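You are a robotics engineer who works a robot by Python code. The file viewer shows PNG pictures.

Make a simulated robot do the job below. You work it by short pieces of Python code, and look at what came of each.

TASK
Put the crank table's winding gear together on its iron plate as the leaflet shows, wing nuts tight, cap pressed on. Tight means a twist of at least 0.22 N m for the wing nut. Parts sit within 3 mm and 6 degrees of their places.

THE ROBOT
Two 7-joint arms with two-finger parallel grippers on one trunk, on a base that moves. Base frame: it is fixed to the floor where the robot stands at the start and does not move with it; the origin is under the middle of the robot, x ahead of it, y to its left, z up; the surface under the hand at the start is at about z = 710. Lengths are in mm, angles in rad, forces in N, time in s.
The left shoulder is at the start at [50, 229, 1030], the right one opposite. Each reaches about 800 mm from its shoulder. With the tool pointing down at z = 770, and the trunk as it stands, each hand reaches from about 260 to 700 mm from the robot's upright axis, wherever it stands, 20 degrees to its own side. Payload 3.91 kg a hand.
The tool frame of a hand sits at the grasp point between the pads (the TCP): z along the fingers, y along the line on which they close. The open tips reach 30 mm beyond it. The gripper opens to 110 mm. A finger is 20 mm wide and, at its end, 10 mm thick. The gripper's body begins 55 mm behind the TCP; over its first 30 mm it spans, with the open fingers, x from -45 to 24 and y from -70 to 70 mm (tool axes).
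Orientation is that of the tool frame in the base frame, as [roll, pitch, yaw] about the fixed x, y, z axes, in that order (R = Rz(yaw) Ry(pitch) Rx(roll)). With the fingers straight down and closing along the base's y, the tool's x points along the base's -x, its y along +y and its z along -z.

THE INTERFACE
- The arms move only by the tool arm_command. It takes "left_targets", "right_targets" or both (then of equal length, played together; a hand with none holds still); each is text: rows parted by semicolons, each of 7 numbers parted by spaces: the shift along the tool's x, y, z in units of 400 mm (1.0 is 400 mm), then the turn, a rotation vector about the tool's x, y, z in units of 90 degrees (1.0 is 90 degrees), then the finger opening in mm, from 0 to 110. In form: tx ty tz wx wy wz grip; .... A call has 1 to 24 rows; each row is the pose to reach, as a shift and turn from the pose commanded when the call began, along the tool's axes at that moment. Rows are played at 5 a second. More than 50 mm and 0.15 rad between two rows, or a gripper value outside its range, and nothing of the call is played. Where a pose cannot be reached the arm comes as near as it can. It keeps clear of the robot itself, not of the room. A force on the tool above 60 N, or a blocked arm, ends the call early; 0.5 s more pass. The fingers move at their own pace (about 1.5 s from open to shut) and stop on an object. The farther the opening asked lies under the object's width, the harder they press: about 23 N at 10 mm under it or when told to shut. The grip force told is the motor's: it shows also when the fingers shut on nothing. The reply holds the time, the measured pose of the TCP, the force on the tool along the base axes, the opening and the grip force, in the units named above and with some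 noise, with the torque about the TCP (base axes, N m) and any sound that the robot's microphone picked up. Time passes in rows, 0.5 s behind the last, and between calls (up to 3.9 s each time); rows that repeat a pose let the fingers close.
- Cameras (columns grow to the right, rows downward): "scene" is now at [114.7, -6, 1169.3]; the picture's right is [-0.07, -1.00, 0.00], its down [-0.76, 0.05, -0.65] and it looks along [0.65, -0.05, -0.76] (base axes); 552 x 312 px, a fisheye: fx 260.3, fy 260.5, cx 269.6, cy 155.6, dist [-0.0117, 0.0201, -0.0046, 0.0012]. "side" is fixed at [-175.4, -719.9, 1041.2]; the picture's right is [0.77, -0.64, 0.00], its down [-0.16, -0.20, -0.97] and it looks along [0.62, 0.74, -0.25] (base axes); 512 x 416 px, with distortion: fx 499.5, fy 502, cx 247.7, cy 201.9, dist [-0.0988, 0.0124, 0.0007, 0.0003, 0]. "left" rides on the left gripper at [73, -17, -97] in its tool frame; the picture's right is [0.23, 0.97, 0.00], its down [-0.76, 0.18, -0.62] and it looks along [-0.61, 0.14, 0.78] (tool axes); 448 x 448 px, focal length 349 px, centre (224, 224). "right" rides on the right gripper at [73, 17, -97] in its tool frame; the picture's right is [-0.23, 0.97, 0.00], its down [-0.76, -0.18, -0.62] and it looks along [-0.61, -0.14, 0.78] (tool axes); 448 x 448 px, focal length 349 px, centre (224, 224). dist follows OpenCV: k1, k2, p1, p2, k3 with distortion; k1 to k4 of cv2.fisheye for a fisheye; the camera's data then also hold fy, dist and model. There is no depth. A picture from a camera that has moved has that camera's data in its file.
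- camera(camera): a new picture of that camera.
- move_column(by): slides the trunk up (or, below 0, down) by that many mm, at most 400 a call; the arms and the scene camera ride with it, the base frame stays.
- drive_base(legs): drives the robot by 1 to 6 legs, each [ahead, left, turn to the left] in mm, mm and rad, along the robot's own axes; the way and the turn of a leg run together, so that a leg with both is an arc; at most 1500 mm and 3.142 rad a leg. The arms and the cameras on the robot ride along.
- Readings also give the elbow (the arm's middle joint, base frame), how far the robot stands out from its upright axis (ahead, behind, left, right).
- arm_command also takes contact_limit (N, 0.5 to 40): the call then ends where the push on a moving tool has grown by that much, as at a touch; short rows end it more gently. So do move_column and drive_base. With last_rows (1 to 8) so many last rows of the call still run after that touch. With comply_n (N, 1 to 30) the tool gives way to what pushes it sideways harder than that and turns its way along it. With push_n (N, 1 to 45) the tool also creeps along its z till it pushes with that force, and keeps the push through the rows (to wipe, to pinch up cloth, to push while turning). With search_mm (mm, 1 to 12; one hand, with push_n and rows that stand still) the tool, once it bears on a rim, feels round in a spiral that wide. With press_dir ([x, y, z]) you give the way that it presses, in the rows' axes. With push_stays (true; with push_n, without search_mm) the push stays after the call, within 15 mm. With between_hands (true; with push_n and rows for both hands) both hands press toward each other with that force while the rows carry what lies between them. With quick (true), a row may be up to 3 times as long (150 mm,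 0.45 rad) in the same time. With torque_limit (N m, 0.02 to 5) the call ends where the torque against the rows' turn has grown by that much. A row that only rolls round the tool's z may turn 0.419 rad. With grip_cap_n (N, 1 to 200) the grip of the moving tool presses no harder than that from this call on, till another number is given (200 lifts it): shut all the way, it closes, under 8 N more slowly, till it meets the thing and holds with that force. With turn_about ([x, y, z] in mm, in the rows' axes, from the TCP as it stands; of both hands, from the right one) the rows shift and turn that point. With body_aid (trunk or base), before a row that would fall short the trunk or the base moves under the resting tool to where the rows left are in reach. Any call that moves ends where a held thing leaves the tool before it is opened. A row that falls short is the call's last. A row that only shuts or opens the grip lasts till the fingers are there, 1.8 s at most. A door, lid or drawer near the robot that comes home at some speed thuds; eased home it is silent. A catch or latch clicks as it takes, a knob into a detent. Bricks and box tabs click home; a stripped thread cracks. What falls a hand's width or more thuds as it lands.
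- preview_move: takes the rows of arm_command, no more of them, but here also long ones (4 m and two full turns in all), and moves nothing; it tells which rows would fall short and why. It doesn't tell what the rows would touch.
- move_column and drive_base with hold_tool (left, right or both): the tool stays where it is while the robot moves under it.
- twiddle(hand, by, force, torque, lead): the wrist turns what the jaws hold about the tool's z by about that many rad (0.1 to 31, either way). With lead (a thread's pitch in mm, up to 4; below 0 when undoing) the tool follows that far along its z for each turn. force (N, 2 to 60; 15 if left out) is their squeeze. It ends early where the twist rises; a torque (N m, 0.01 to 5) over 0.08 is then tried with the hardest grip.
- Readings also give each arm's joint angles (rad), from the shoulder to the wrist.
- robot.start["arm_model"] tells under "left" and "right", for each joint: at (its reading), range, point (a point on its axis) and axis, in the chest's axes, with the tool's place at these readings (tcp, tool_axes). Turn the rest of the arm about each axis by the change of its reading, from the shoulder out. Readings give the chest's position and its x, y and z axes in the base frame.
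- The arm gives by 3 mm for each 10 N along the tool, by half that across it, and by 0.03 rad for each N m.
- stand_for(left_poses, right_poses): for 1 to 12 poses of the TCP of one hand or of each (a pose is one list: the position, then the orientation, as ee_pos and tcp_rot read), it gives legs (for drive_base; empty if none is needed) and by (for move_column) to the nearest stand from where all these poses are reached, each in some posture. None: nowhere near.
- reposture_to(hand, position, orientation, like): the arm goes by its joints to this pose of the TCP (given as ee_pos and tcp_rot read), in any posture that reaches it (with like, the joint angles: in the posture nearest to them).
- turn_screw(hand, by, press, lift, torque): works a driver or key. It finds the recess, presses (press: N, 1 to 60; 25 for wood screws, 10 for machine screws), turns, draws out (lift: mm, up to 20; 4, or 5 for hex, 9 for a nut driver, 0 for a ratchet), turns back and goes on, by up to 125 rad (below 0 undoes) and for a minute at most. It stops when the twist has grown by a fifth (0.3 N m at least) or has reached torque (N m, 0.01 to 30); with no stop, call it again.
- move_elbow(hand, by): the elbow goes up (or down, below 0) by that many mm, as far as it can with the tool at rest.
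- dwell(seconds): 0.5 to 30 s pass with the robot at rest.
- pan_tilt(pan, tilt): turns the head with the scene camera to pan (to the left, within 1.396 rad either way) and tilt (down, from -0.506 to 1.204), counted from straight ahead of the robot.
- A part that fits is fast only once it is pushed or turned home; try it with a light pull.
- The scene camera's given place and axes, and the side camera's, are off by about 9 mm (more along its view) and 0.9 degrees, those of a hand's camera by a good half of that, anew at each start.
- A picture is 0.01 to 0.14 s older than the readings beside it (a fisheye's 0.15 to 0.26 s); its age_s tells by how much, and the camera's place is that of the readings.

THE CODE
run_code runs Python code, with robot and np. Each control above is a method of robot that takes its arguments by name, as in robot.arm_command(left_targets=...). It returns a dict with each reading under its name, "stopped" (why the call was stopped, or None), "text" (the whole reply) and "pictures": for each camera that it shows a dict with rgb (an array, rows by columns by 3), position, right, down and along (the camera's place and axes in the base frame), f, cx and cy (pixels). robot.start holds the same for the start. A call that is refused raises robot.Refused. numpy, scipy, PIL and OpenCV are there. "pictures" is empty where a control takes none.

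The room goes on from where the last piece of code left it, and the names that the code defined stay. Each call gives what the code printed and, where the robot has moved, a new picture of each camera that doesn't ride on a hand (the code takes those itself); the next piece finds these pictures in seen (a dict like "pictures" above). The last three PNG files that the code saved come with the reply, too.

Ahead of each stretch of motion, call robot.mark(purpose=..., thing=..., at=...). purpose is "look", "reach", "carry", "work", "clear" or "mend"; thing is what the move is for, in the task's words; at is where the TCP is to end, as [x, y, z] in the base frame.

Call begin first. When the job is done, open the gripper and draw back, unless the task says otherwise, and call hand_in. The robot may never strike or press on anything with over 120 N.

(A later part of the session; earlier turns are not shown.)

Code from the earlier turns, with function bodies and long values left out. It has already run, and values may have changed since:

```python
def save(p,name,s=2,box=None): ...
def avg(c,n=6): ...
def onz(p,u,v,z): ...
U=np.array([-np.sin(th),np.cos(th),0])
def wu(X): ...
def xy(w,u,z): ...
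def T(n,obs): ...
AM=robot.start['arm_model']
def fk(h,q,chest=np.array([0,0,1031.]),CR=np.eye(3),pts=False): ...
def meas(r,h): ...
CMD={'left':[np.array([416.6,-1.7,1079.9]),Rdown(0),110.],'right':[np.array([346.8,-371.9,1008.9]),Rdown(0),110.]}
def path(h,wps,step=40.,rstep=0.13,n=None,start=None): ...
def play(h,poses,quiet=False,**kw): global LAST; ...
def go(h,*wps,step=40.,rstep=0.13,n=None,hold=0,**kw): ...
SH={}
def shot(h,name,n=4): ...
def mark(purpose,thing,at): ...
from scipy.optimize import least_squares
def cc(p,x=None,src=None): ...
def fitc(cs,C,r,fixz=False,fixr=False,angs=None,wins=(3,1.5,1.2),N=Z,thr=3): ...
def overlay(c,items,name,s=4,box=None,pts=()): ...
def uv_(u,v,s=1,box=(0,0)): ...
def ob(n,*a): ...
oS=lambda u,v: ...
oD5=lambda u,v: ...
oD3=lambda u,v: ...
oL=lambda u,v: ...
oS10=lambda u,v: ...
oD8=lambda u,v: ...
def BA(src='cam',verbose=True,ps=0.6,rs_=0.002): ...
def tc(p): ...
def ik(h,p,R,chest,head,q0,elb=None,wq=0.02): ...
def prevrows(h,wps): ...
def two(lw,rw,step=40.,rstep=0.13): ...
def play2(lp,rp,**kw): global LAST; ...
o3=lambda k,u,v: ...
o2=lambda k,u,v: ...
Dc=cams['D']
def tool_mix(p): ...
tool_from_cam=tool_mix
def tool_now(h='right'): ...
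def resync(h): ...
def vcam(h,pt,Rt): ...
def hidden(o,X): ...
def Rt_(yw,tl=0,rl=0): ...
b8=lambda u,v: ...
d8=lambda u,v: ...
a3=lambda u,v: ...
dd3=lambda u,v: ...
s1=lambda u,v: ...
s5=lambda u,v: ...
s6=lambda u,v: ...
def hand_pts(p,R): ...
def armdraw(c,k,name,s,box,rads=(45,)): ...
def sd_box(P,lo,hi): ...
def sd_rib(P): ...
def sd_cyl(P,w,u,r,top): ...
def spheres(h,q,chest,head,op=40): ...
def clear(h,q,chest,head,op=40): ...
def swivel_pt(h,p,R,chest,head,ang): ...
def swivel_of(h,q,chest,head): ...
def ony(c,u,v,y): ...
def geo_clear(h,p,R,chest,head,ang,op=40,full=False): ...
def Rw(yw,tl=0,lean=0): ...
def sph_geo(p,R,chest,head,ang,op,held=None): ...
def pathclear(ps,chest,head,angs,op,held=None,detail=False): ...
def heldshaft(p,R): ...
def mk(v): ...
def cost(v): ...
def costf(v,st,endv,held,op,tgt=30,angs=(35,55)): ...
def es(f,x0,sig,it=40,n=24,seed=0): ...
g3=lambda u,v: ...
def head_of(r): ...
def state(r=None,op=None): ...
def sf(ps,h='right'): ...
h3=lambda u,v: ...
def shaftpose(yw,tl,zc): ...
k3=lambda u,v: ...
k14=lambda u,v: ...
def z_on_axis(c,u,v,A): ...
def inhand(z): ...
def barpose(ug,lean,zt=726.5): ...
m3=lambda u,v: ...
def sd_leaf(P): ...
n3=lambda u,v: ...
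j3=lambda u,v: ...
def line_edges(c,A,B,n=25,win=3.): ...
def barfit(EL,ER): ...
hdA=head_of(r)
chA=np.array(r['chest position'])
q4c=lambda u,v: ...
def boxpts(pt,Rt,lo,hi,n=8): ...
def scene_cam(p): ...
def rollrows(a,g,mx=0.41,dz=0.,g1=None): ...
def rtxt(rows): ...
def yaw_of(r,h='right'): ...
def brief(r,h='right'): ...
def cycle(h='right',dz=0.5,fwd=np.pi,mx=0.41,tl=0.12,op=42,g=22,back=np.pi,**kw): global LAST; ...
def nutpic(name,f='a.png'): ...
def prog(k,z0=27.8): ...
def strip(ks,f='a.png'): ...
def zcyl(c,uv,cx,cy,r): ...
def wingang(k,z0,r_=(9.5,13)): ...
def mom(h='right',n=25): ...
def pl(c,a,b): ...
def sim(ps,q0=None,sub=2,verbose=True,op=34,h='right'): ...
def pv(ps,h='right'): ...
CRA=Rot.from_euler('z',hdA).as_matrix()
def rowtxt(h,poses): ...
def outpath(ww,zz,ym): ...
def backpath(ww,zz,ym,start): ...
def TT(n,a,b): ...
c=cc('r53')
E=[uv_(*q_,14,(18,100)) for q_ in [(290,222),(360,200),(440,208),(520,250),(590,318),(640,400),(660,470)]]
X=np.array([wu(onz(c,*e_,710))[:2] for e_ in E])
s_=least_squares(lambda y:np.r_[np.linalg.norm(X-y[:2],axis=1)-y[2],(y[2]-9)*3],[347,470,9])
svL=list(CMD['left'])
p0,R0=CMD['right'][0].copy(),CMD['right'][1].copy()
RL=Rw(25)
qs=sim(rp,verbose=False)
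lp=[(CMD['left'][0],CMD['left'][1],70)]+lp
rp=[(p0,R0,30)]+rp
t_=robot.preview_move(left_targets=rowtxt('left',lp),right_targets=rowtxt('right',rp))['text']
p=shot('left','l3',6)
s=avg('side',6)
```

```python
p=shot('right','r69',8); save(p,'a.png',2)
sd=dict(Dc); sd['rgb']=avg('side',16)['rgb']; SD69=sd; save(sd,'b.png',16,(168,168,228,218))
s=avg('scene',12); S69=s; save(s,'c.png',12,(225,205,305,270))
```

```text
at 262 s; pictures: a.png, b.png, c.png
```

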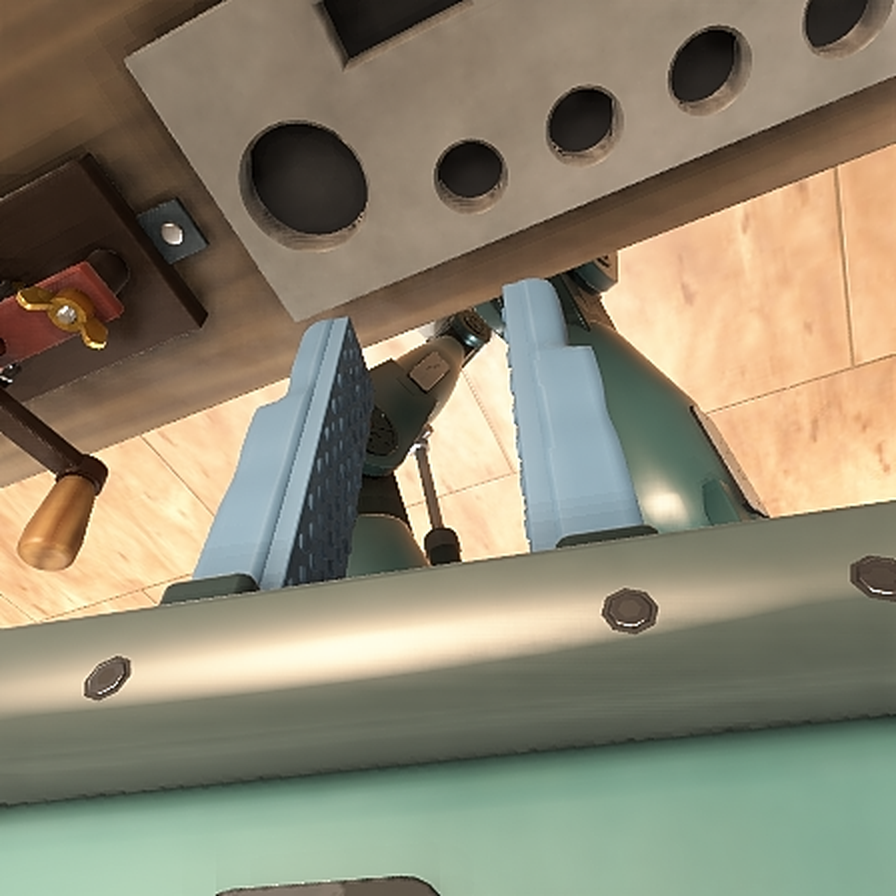

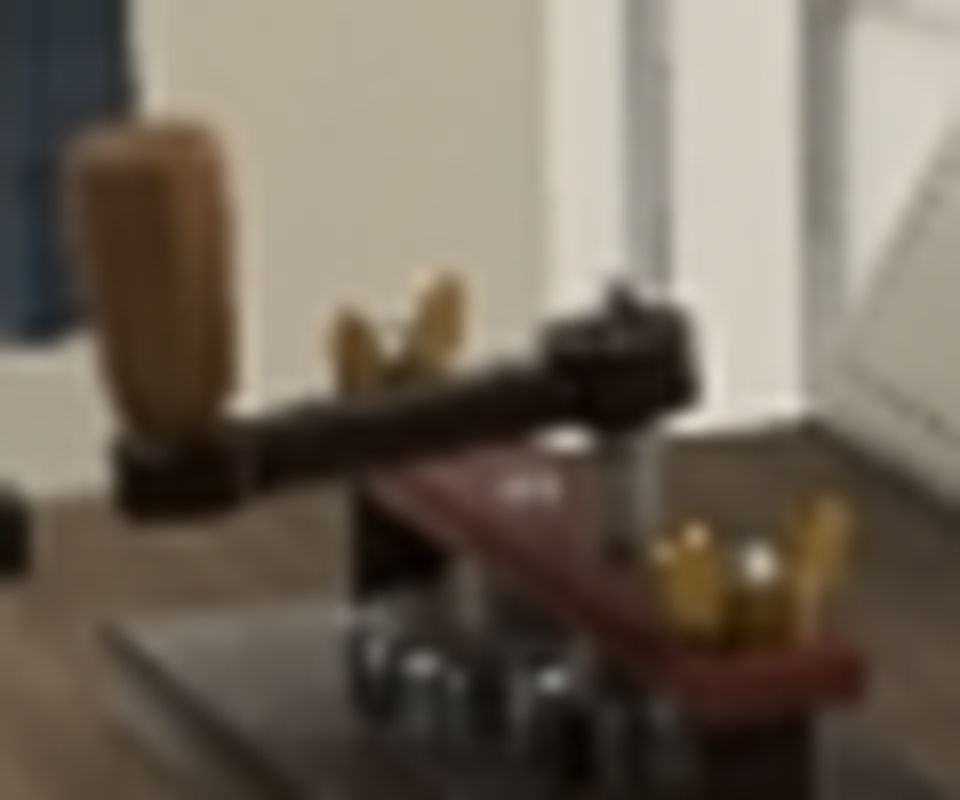

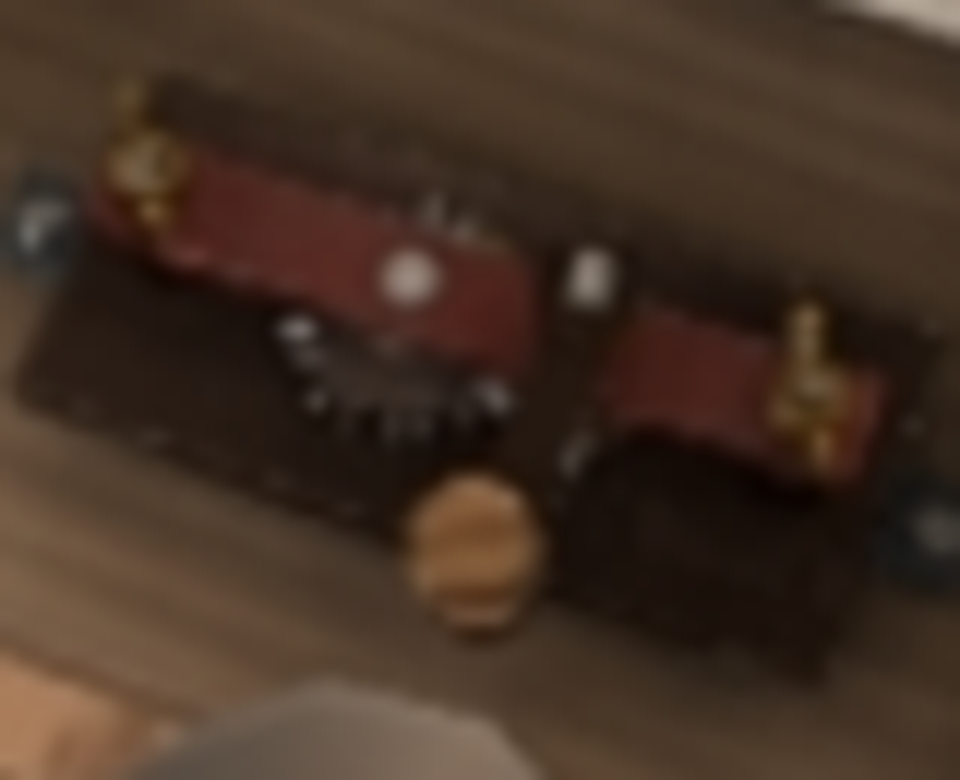

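```python
cl_=cc('l3'); ct=tc('l3'); pt,Rt=tool_mix(SH['l3']); print('tool',wu(pt),wu(tool_from_cam(SH['l3'])[0]),wu(CMD['left'][0]))
X=T('cap top',[(cc('r53'),*uv_(330,522,14,(18,100))),(cl_,*uv_(421,313,2))])
X=T('screw',[(cc('r53'),*uv_(331,186,2)),(cl_,*uv_(64,227,2))])
x,e=fitc([cl_],onz(cl_,*uv_(421,313,2),722),7.0,fixz=True,wins=(1.5,1.0,0.8),thr=1.5); print(wu(x[:3]),x[3],e)
overlay(cl_,[x,np.r_[x[:2],710,9],np.r_[x[:2],720,9]],'a.png',14,(180,120,240,180))
save(SH['l3'],'b.png',14,(180,120,240,180))
```

```text
tool [347.01 468.51 782.08] [347.01 468.51 782.08] [348. 470. 783.]
cap top [454.3  368.04 721.96] wu [347.68 470.07 721.96] [0.3, 0.3]
screw [470.3  284.23 716.01] wu [384.15 392.93 716.01] [0.1, 0.1]
[347.98 469.69 722.  ] 7.645671737194294 0.04705279024439429
at 262 s; pictures: a.png, b.png
```

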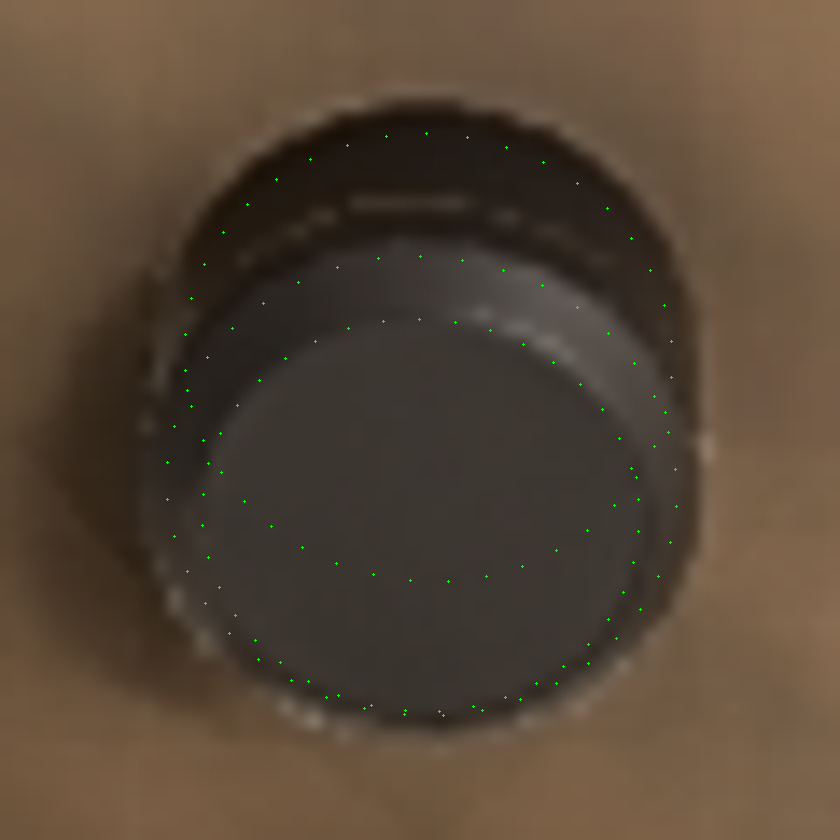

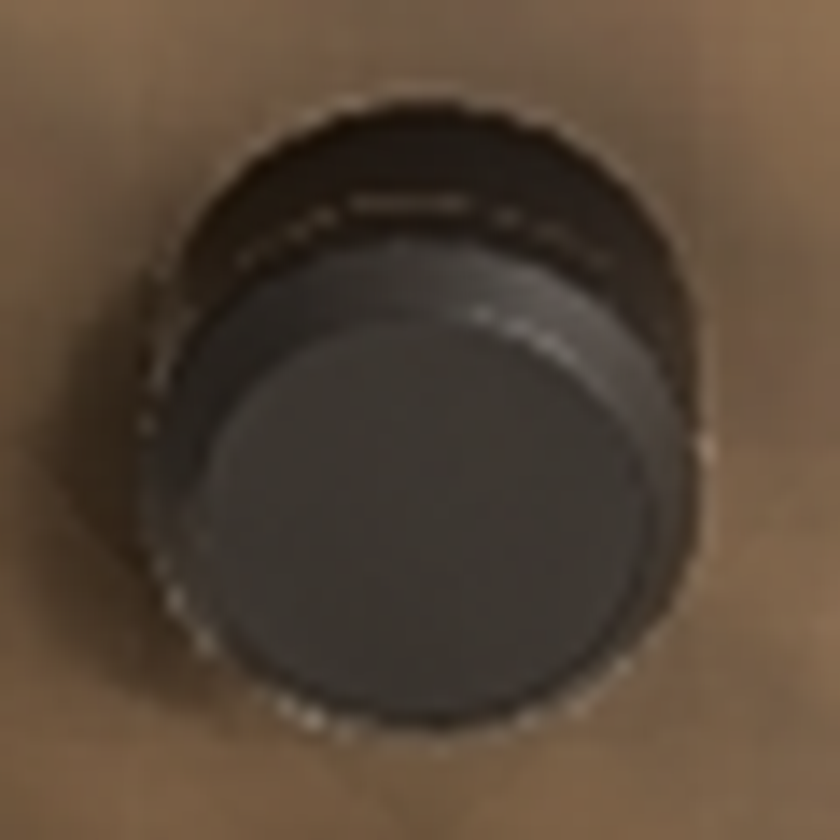

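```python
r=go('left',(xy(348.5,470.9,743.6),RL,30),step=14,contact_limit=5)
p=shot('left','l4',6); ct=tc('l4'); pt,Rt=tool_mix(p)
x,e=fitc([ct],[0,0,pt[2]-722],7.65,fixz=True,wins=(2.5,1.2,0.8),thr=1.5); print('cap in tool',x,e,'tool',wu(pt))
overlay(ct,[x,np.r_[x[:2],x[2]+12,10]],'a.png',7,(150,130,280,240))
```

```text
t 264.0 stopped None | pos [454.1 367.6 743. ] wu [347.6  469.59 743.  ] err [-1.2  -1.04 -0.6 ] rot err [ 4.1 -2.3  1.3] | F [0.6, -0.8, -0.7] M [-0.02, 0.02, 0.03] open 30.7 grip 0.2 | q [1.127, 0.569, -1.88, 1.477, -1.953, 1.018, -2.049] elbow wu [ 133.12  604.38 1095.6 ] chest [61.1, 130.1, 1219.4]
   >> left joints allow a turn about the tool's z of: [1.047, -5.76]
   >> stops so far: 3
cap in tool [-0.82  0.36 20.81  7.85] 0.22316236093435582 tool [347.31 469.7  742.81]
at 264 s; pictures: scene, side, a.png
```

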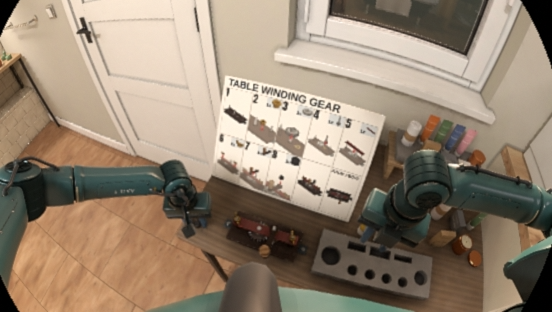

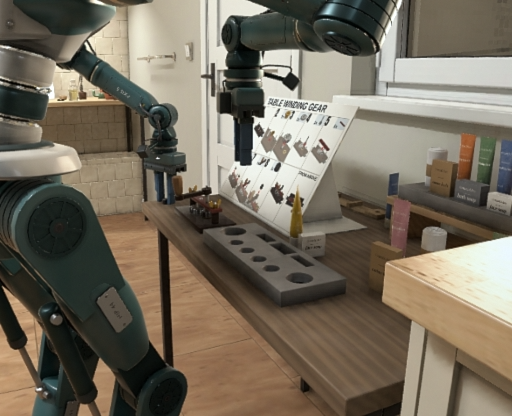

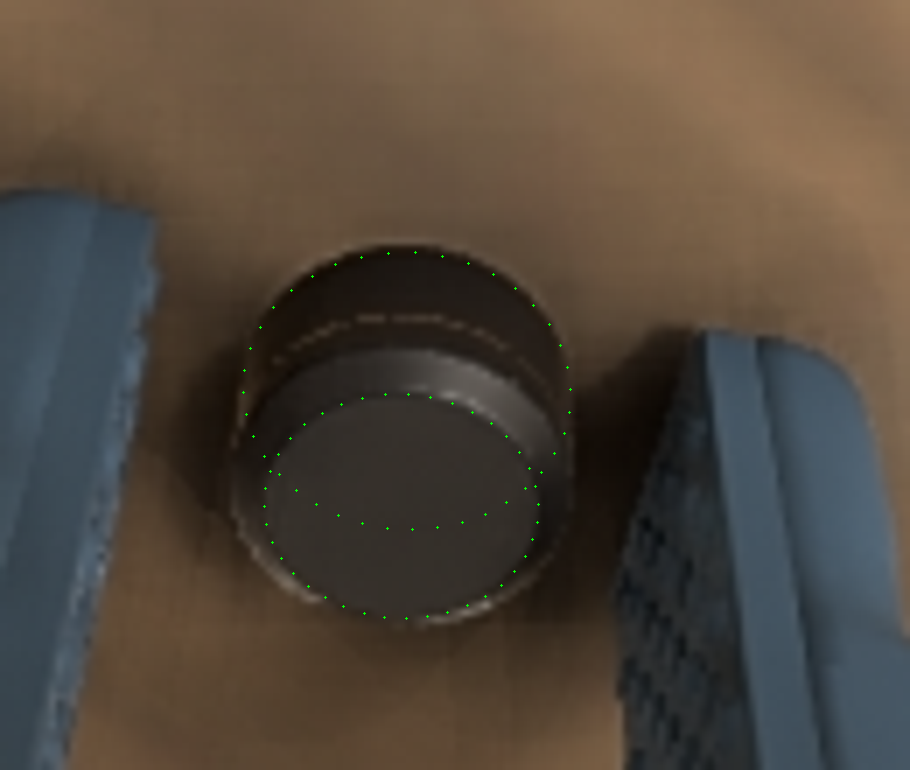

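```python
p0=CMD['left'][0].copy()
r=play('left',[(p0,RL,6)])
p=shot('left','l5',6); ct=tc('l5'); pt,Rt=tool_mix(p)
x5,e=fitc([ct],[-0.8,0,pt[2]-722],7.7,fixz=True,wins=(2,1.2,0.8),thr=1.5); print('cap in tool',x5,e,'tool',wu(pt))
assert 17<r['left_opening']<22 and r['left_grasp_force']>15
tgt=xy(383.7,264.2,858)
ps=path('left',[(p0+[0,0,36],RL,6),(xy(362,400,842),RL,6),(tgt,RL,6)],step=32); print(len(ps),[tuple(int(v) for v in wu(p_[0])) for p_ in ps])
t_=pv(ps,'left'); print(t_); assert 'every row' in t_
mark('carry','cap',xy(383.7,264.2,823))
r=play('left',ps)
p=shot('left','l6',8); save(p,'a.png',2); save(p,'b.png',9,(160,90,260,230))
```

```text
t 264.5 stopped None | pos [454.2 367.7 742.9] wu [347.67 469.71 742.9 ] err [-1.1  -0.94 -0.7 ] rot err [ 4.1 -2.3  1.3] | F [-0.7, -0.6, 0.7] M [0.0, 0.01, 0.01] open 19.3 grip 23.2 | q [1.127, 0.569, -1.88, 1.475, -1.953, 1.016, -2.049] elbow wu [ 133.12  604.38 1095.6 ] chest [61.1, 130.1, 1219.4]
   >> left joints allow a turn about the tool's z of: [1.047, -5.76]
   >> stops so far: 3
cap in tool [-0.45 -0.24 20.71  7.88] 0.11931905129612133 tool [347.4  469.8  742.71]
10 [(348, 470, 757), (348, 470, 782), (351, 455, 808), (357, 426, 830), (362, 397, 842), (367, 369, 848), (372, 339, 853), (377, 307, 856), (381, 278, 857), (383, 264, 858)]
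every row is in reach
t 267.0 stopped None | pos [437.7 159.2 856.9] wu [383.9  263.72 856.9 ] err [ 0.07 -0.51 -1.1 ] rot err [-4.1 -2.8  3.3] | F [-0.3, -0.2, 0.1] M [-0.03, 0.0, 0.02] open 18.8 grip 22.9 | q [1.258, 0.152, -1.77, 1.607, -1.899, 1.342, -1.602] elbow wu [ 233.08  515.38 1122.  ] chest [61.1, 130.1, 1219.4]
   >> left joints allow a turn about the tool's z of: [1.396, -5.236]
   >> stops so far: 3
at 267 s; pictures: scene, side, a.png, b.png
```

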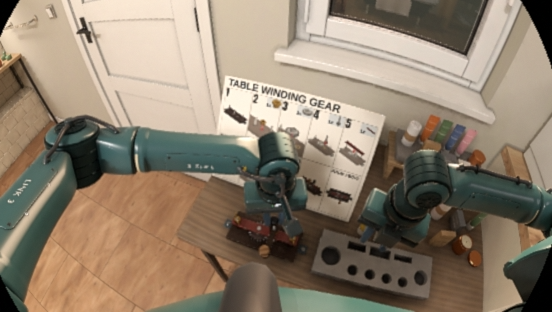

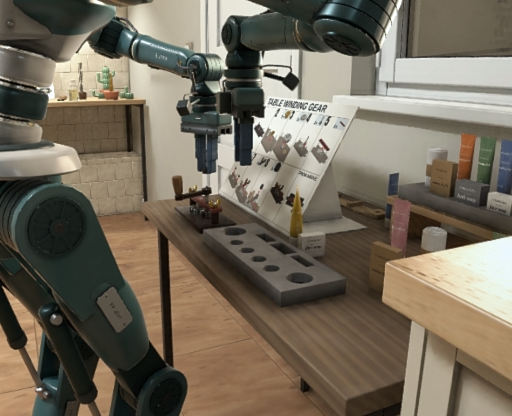

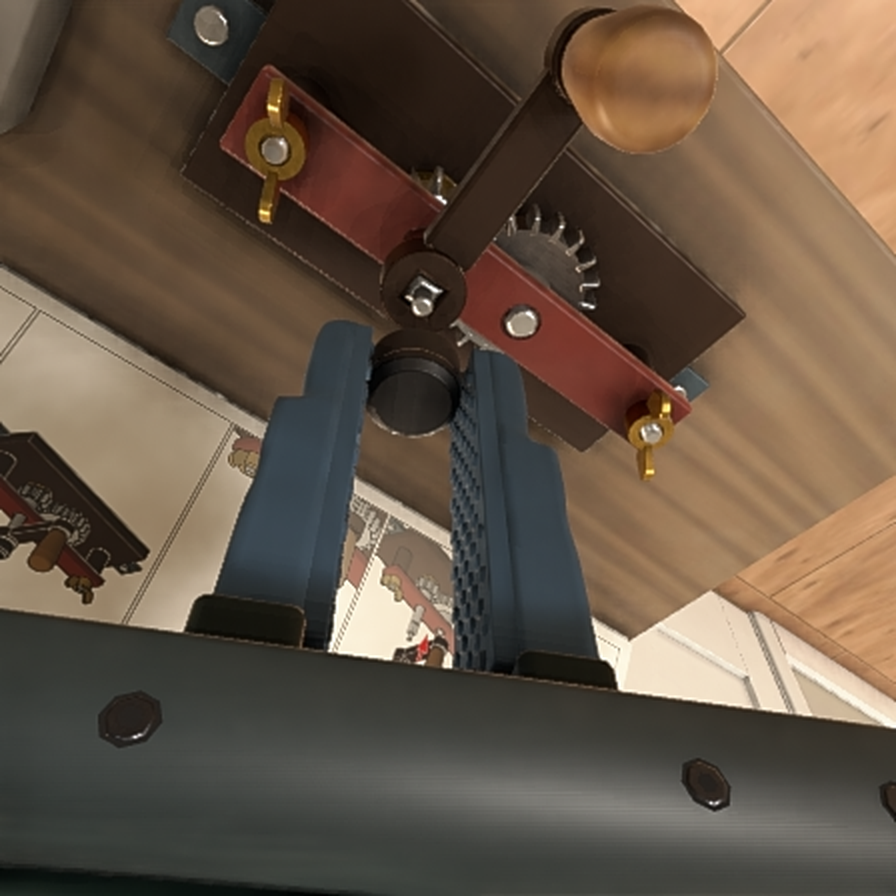

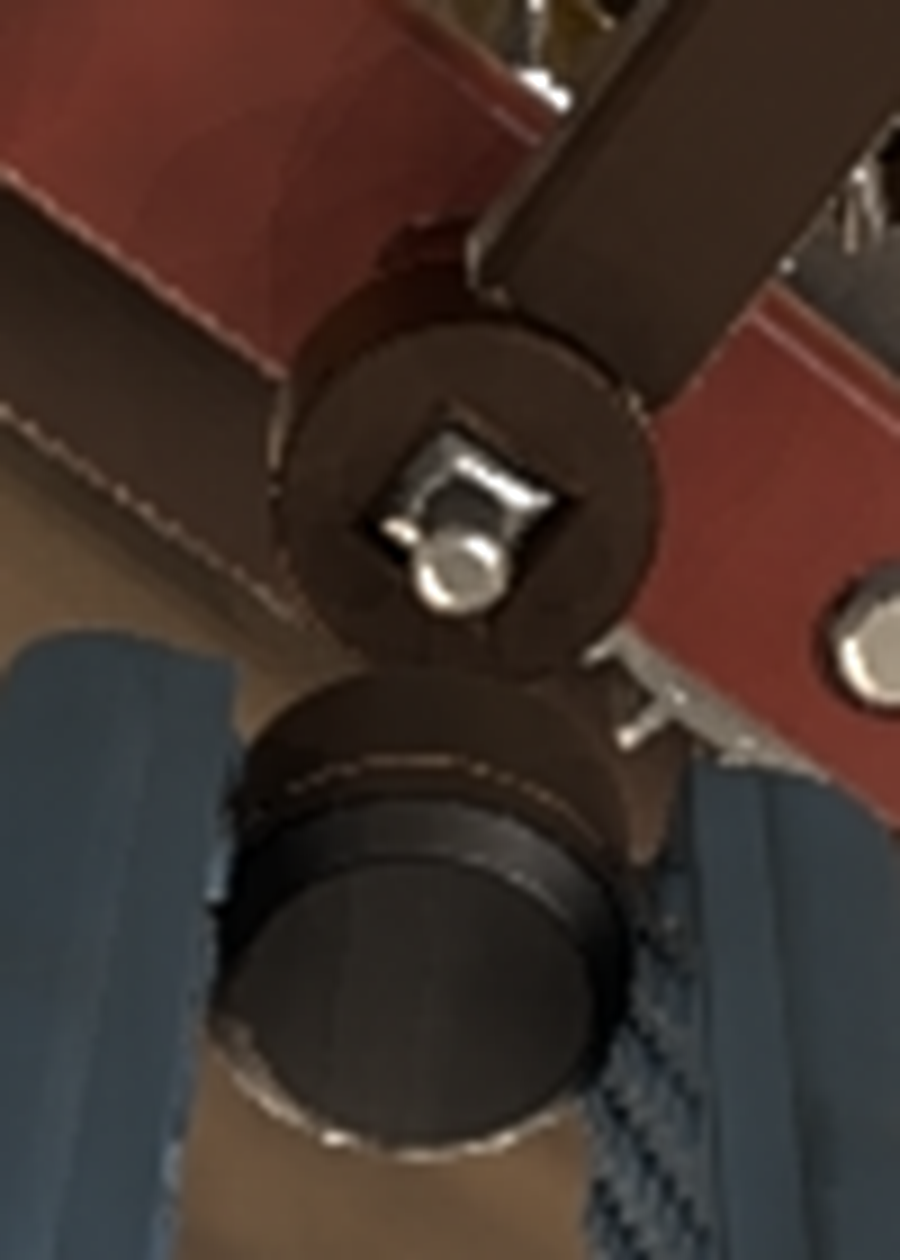

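```python
c=cc('l6'); ct=tc('l6'); pt,Rt=tool_mix(SH['l6']); pc,Rc=tool_from_cam(SH['l6'])
for z_ in (796.5,797.4,798.3): print('pin',wu(onz(c,*uv_(464,575,9,(160,90)),z_)))
for nm,uv,old in (('R',(274,150.5),(cc('r35'),*uv_(410,413,14,(190,115)))),('L',(652,433),(cc('r53'),*uv_(367,343,14,(190,115))))):
    print(nm,wu(onz(c,*uv_(*uv,2),768.5))); T('  tri',[(c,*uv_(*uv,2)),old])
x6,e=fitc([ct],[-0.45,-0.2,20.7],7.8,fixz=True,wins=(1.5,1.0,0.8),thr=1.5); print('cap in tool',x6,e)
xb,e=fitc([ct],[-0.45,-0.2,33.2],10,fixz=True,fixr=True,wins=(1.5,1.0,0.8),thr=1.0,angs=[np.linspace(-1.0,1.0,20)]); print('cap bottom',xb,e)
print('tool',wu(pc),'cmd',wu(CMD['left'][0]),'cap axis',wu(pc+Rc@np.r_[x6[:2],33]))
overlay(ct,[x6,np.r_[x6[:2],33.2,10],np.r_[x6[:2],23.2,10]],'a.png',12,(175,155,245,225))
overlay(c,[np.r_[onz(c,*uv_(464,575,9,(160,90)),797.4),1.4]],'b.png',24,(195,132,228,165))
```

```text
pin [382.94 264.28 796.5 ]
pin [382.56 264.02 797.4 ]
pin [382.17 263.75 798.3 ]
R [383.77 217.28 768.5 ]
  tri [425.69 114.35 769.22] wu [383.5  217.3  769.22] [0.0, 0.0]
L [384.08 359.49 768.5 ]
  tri [461.75 252.81 768.27] wu [383.75 360.37 768.27] [0.8, 0.8]
cap in tool [-0.39 -0.15 20.7   7.83] 0.1318288305806574
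cap bottom [-0.26 -0.35 33.2  10.  ] 0.0022766535920126785
tool [383.58 263.85 856.99] cmd [383.7 264.2 858. ] cap axis [384.13 263.78 823.99]
at 267 s; pictures: a.png, b.png
```

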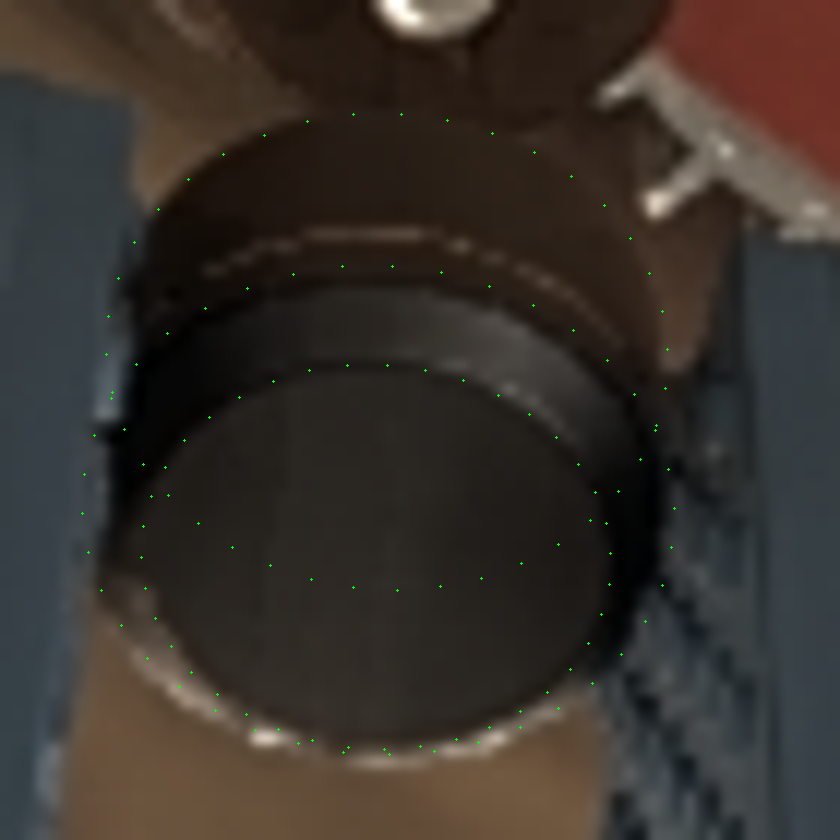

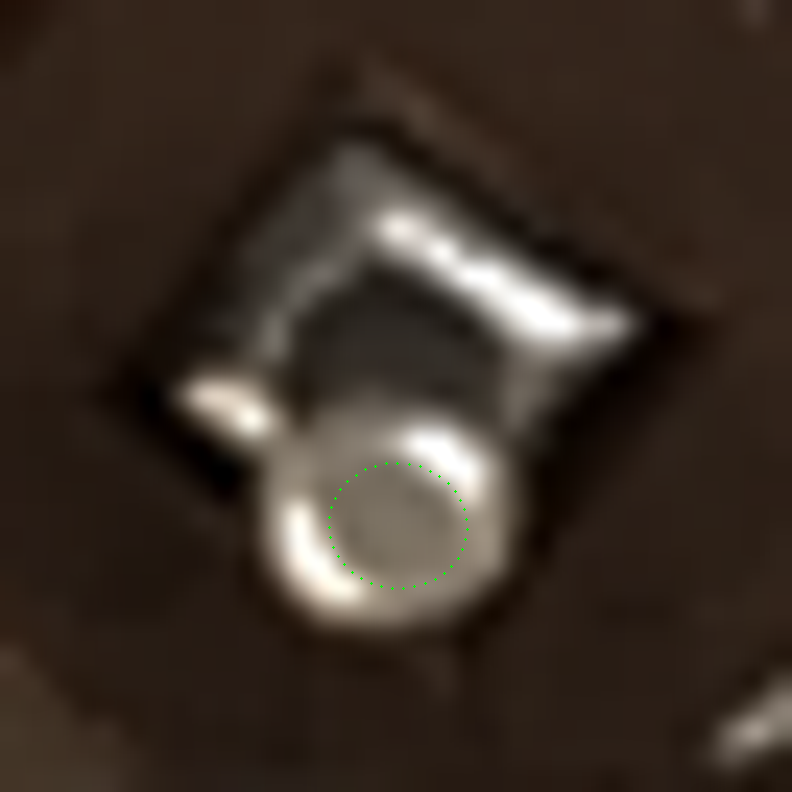

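```python
p1=xy(382.5,264.4,0)
ps=[(np.r_[p1[:2],z_],RL,6) for z_ in (853,846,840,836,833.5,832,830.5,829,827.5,826,824.5,823,821.5,820)]
r=play('left',ps,contact_limit=4)
p=shot('left','l7',8); save(p,'b.png',8,(155,110,275,235)); ct=tc('l7')
x7,e=fitc([ct],[-0.45,-0.2,20.7],7.8,fixz=True,wins=(1.5,1.0,0.8),thr=1.5); print('cap in tool',x7,e)
sd=dict(Dc); sd['rgb']=avg('side',12)['rgb']; save(sd,'c.png',16,(168,160,228,218))
```

```text
t 270.4 stopped stopped in row 14 (left hand): the force on the tool changed by as much as was asked; the commanded pose now lies on the row's line, as far along as the tool got | pos [436.7 158.3 823.5] wu [383.15 262.6  823.5 ] err [ 0.18 -1.91  3.5 ] rot err [-4.1 -2.8  1.3] | F [-0.8, 0.0, 0.8] M [0.02, 0.02, 0.0] open 18.8 grip 22.9 | q [1.204, 0.136, -1.808, 1.543, -1.943, 1.286, -1.623] elbow wu [ 228.61  507.51 1104.1 ] chest [61.0, 130.1, 1219.3]
   >> left joints allow a turn about the tool's z of: [1.396, -5.236]
   >> stops so far: 3
   >> stopped in row 14 (left hand): the force on the tool changed by as much as was asked; the commanded pose now lies on the row's line, as far along as the tool got
cap in tool [-0.43 -0.16 20.7   7.85] 0.11118974767856316
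at 270 s; pictures: scene, side, b.png, c.png
```

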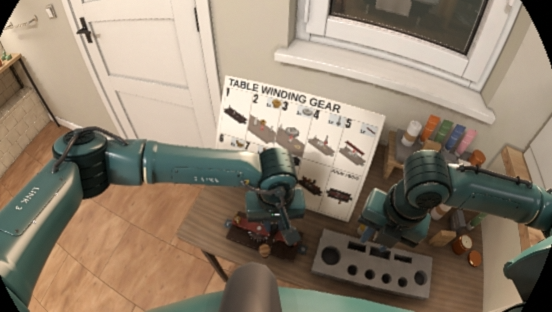

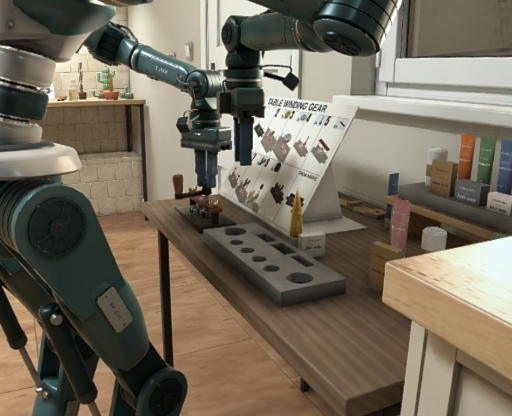

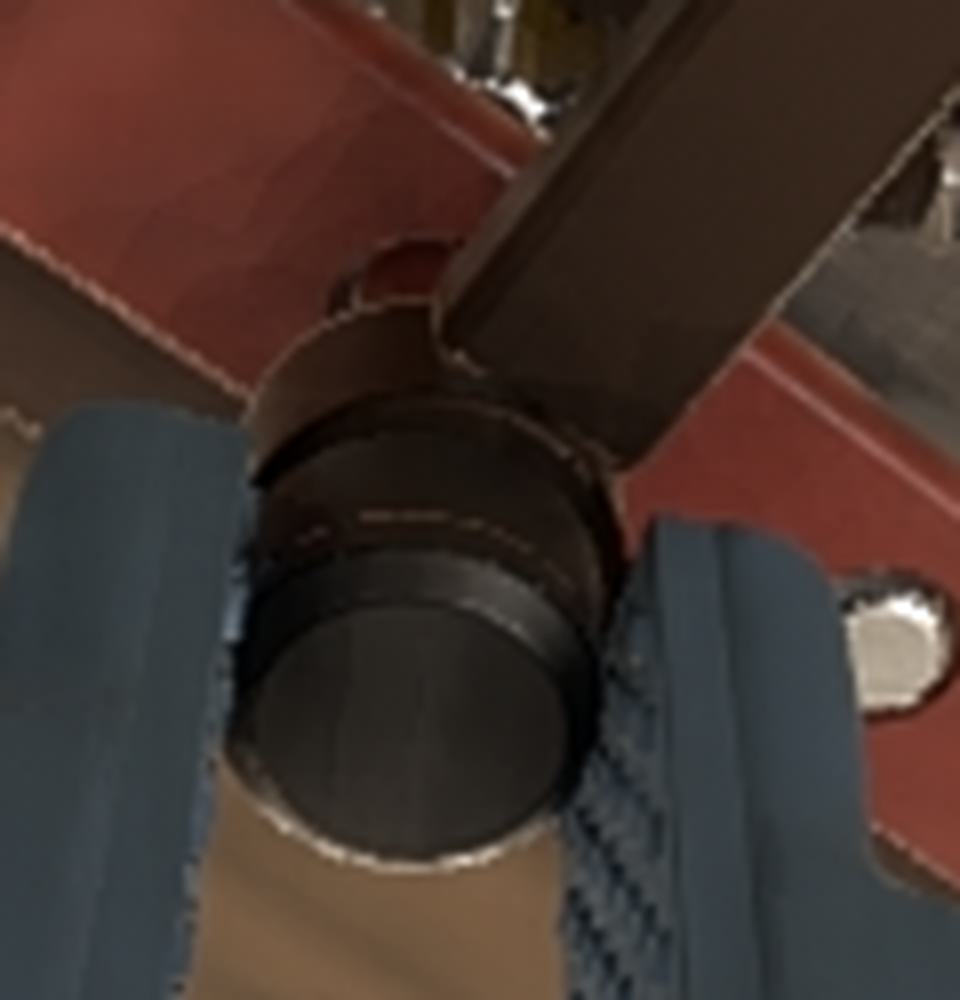

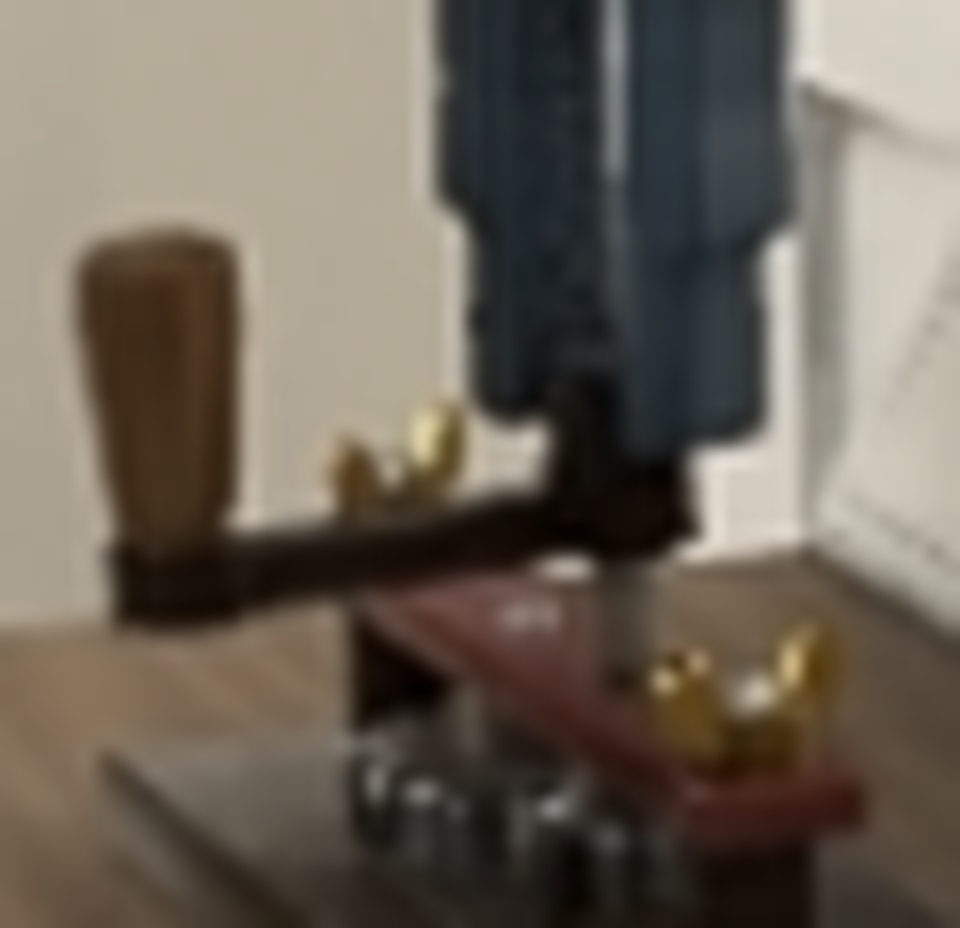

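```python
mark('work','cap',xy(383.7,264.2,821))
d=RL.T@(0.6*U)
txt='; '.join('%.6f %.6f 0 0 0 0 6'%(d[0]/400,d[1]/400) for _ in range(7))
r=robot.arm_command(left_targets=txt,push_n=18); LAST=r; brief(r,'left'); print([l for l in r['text'].split('\n') if 'mean' in l])
p=shot('left','l8',8); save(p,'b.png',8,(155,110,275,235)); ct=tc('l8')
x8,e=fitc([ct],[-0.45,-0.2,20.7],7.8,fixz=True,wins=(2.5,1.0,0.8),thr=1.5); print('cap in tool',x8,e)
sd=dict(Dc); sd['rgb']=avg('side',12)['rgb']; save(sd,'c.png',16,(168,160,228,218))
```

```text
t 272.1 wu [382.85 264.17 819.  ] yaw 25.0 tilt [ 9.7 -2.9] F [1.3, 1.4, 17.5] M [0.07, -0.06, 0.0] open 18.8 23.3 q7 -1.627 | None
   >> left joints allow a turn about the tool's z of: [1.396, -5.236]
   >> heard: snap
['left_mean force: [0.2, 0.86, 15.31]', 'right_mean force: [0.1, 0.27, 0.2]']
cap in tool [-1.64  0.01 20.7   8.1 ] 0.004799834050506857
at 272 s; pictures: scene, side, b.png, c.png
```

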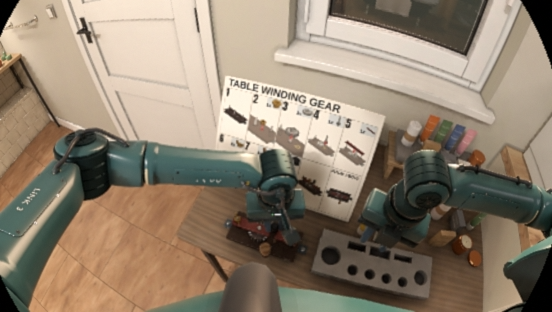

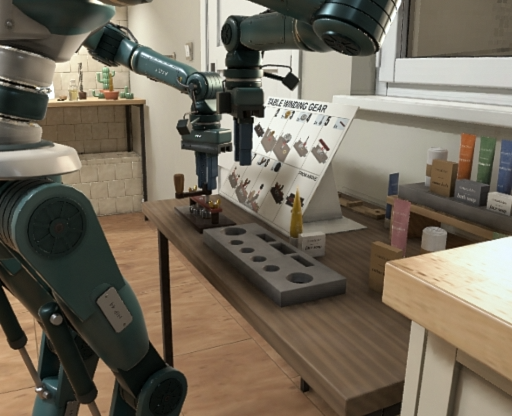

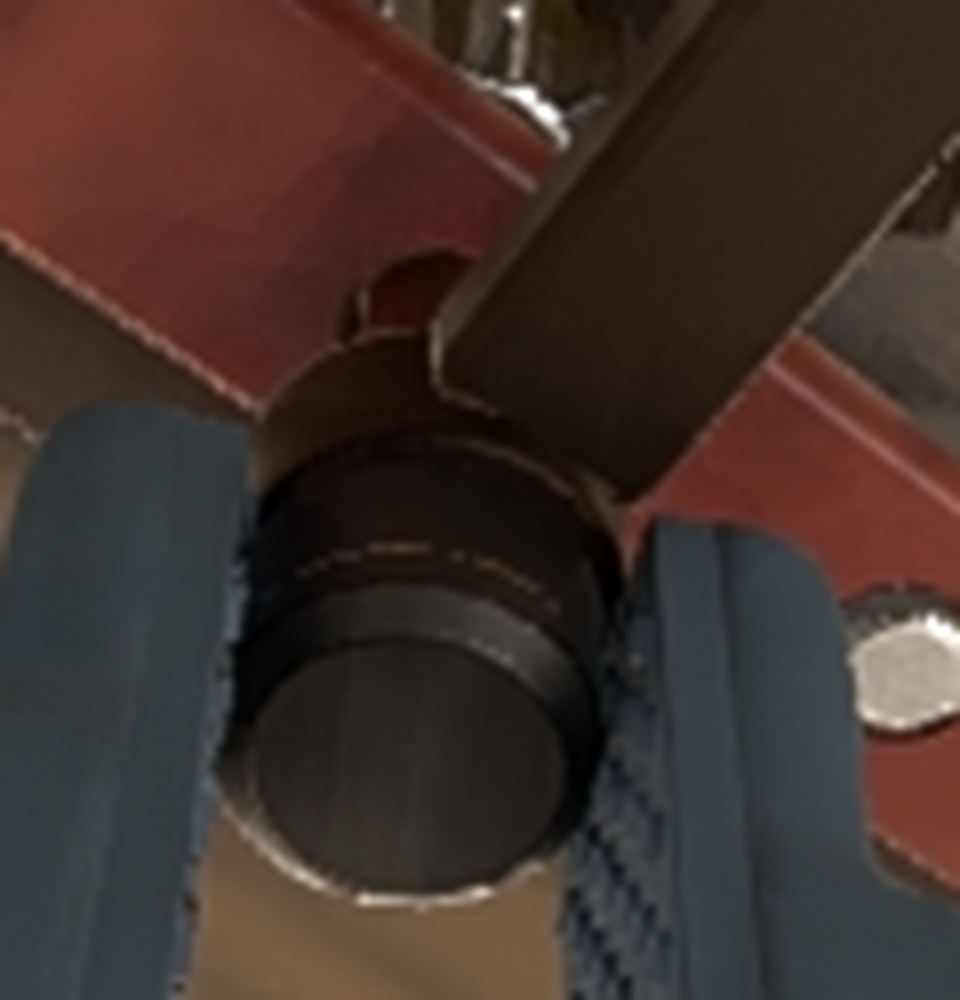

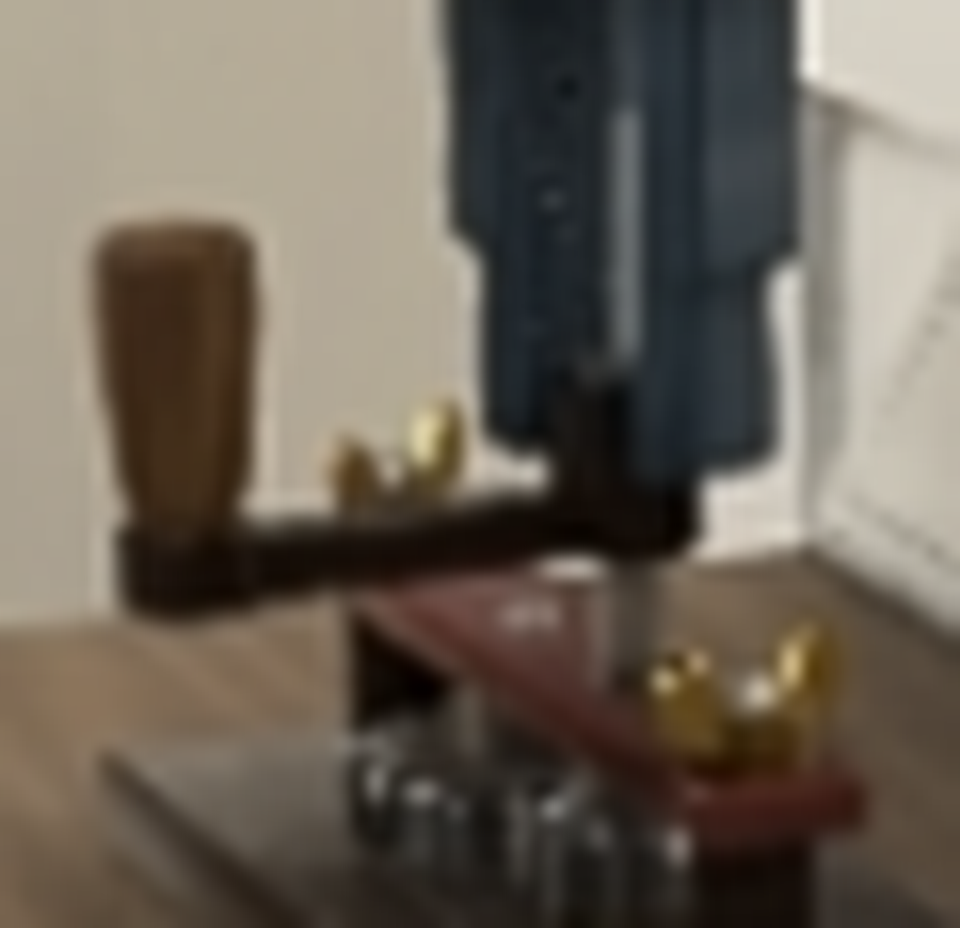

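```python
r=robot.preview_move(left_targets='0 0 -0.1 0 0 0 34'); print(r['text'][:800]); print(r.keys())
print(wu(tool_now('left')[0]), wu(tool_from_cam(SH['l8'])[0]))
```

```text
every row is in reach
dict_keys(['stopped', 'text', 'every row is in reach', 'pictures'])
[382.8  263.86 818.97] [382.8  263.86 818.97]
at 272 s; pictures: scene, side
```

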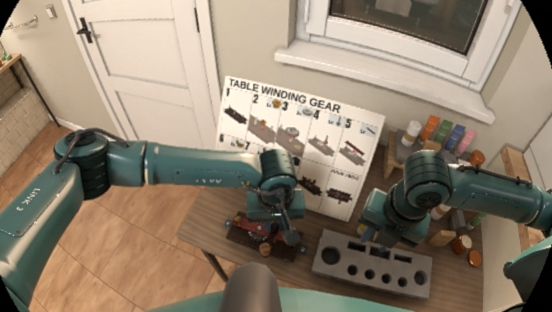

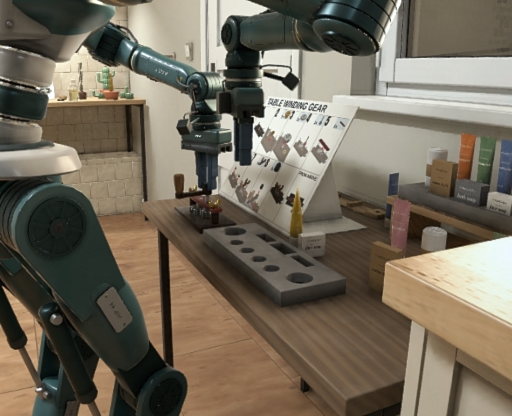

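```python
r=robot.dwell(seconds=0.5); LAST=r; brief(r,'left'); Fz=r['left_mean force'][2]; print(Fz)
pm,Rm=meas(r,'left'); sp=max(0,Fz)*0.3
CMD['left']=[pm-[0,0,sp],RL,6]
ps=[(pm-[0,0,0.6],RL,6)] if sp>1 else []
p_=pm-[0,0,0.6 if sp>1 else 0]
ps+=[(p_,RL,34)]
ps+=path('left',[(p_+[0,0,38],RL,36),(xy(372,330,900),RL,36),(xy(350,420,925),RL,36)],step=28,start=[p_,RL,34])
print([tuple(int(v) for v in wu(q_[0])) for q_ in ps]); t_=pv(ps,'left'); print(t_); assert 'every row' in t_
mark('clear','cap',xy(350,420,925))
r=play('left',ps)
p=shot('left','l9',8); save(p,'a.png',2)
sd=dict(Dc); sd['rgb']=avg('side',16)['rgb']; SD70=sd; save(sd,'c.png',14,(165,160,235,230))
s=avg('scene',12); save(s,'b.png',10,(215,195,315,275))
```

```text
t 272.6 wu [382.85 264.17 819.  ] yaw 25.0 tilt [ 9.7 -2.9] F [1.8, 1.5, 16.9] M [0.1, -0.05, 0.01] open 18.8 23.1 q7 -1.627 | None
17.1
[(382, 264, 818), (382, 264, 818), (382, 264, 829), (382, 264, 851), (382, 270, 869), (378, 292, 884), (374, 319, 895), (369, 342, 904), (363, 365, 913), (357, 389, 919), (352, 409, 923), (350, 419, 925)]
every row is in reach
t 275.7 stopped None | pos [444.2 319.4 922.4] wu [350.08 420.45 922.4 ] err [ 0.19  0.41 -2.6 ] rot err [ 2.3 -3.6 -1.7] | F [-0.8, -0.2, 0.4] M [-0.02, 0.03, 0.02] open 36.1 grip 0.1 | q [1.405, 0.642, -1.717, 1.892, -1.782, 1.382, -1.85] elbow wu [ 142.81  628.79 1172.9 ] chest [61.4, 129.1, 1218.4]
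   >> left joints allow a turn about the tool's z of: [1.047, -5.061]
   >> stops so far: 3
at 276 s; pictures: scene, side, a.png, c.png, b.png
```

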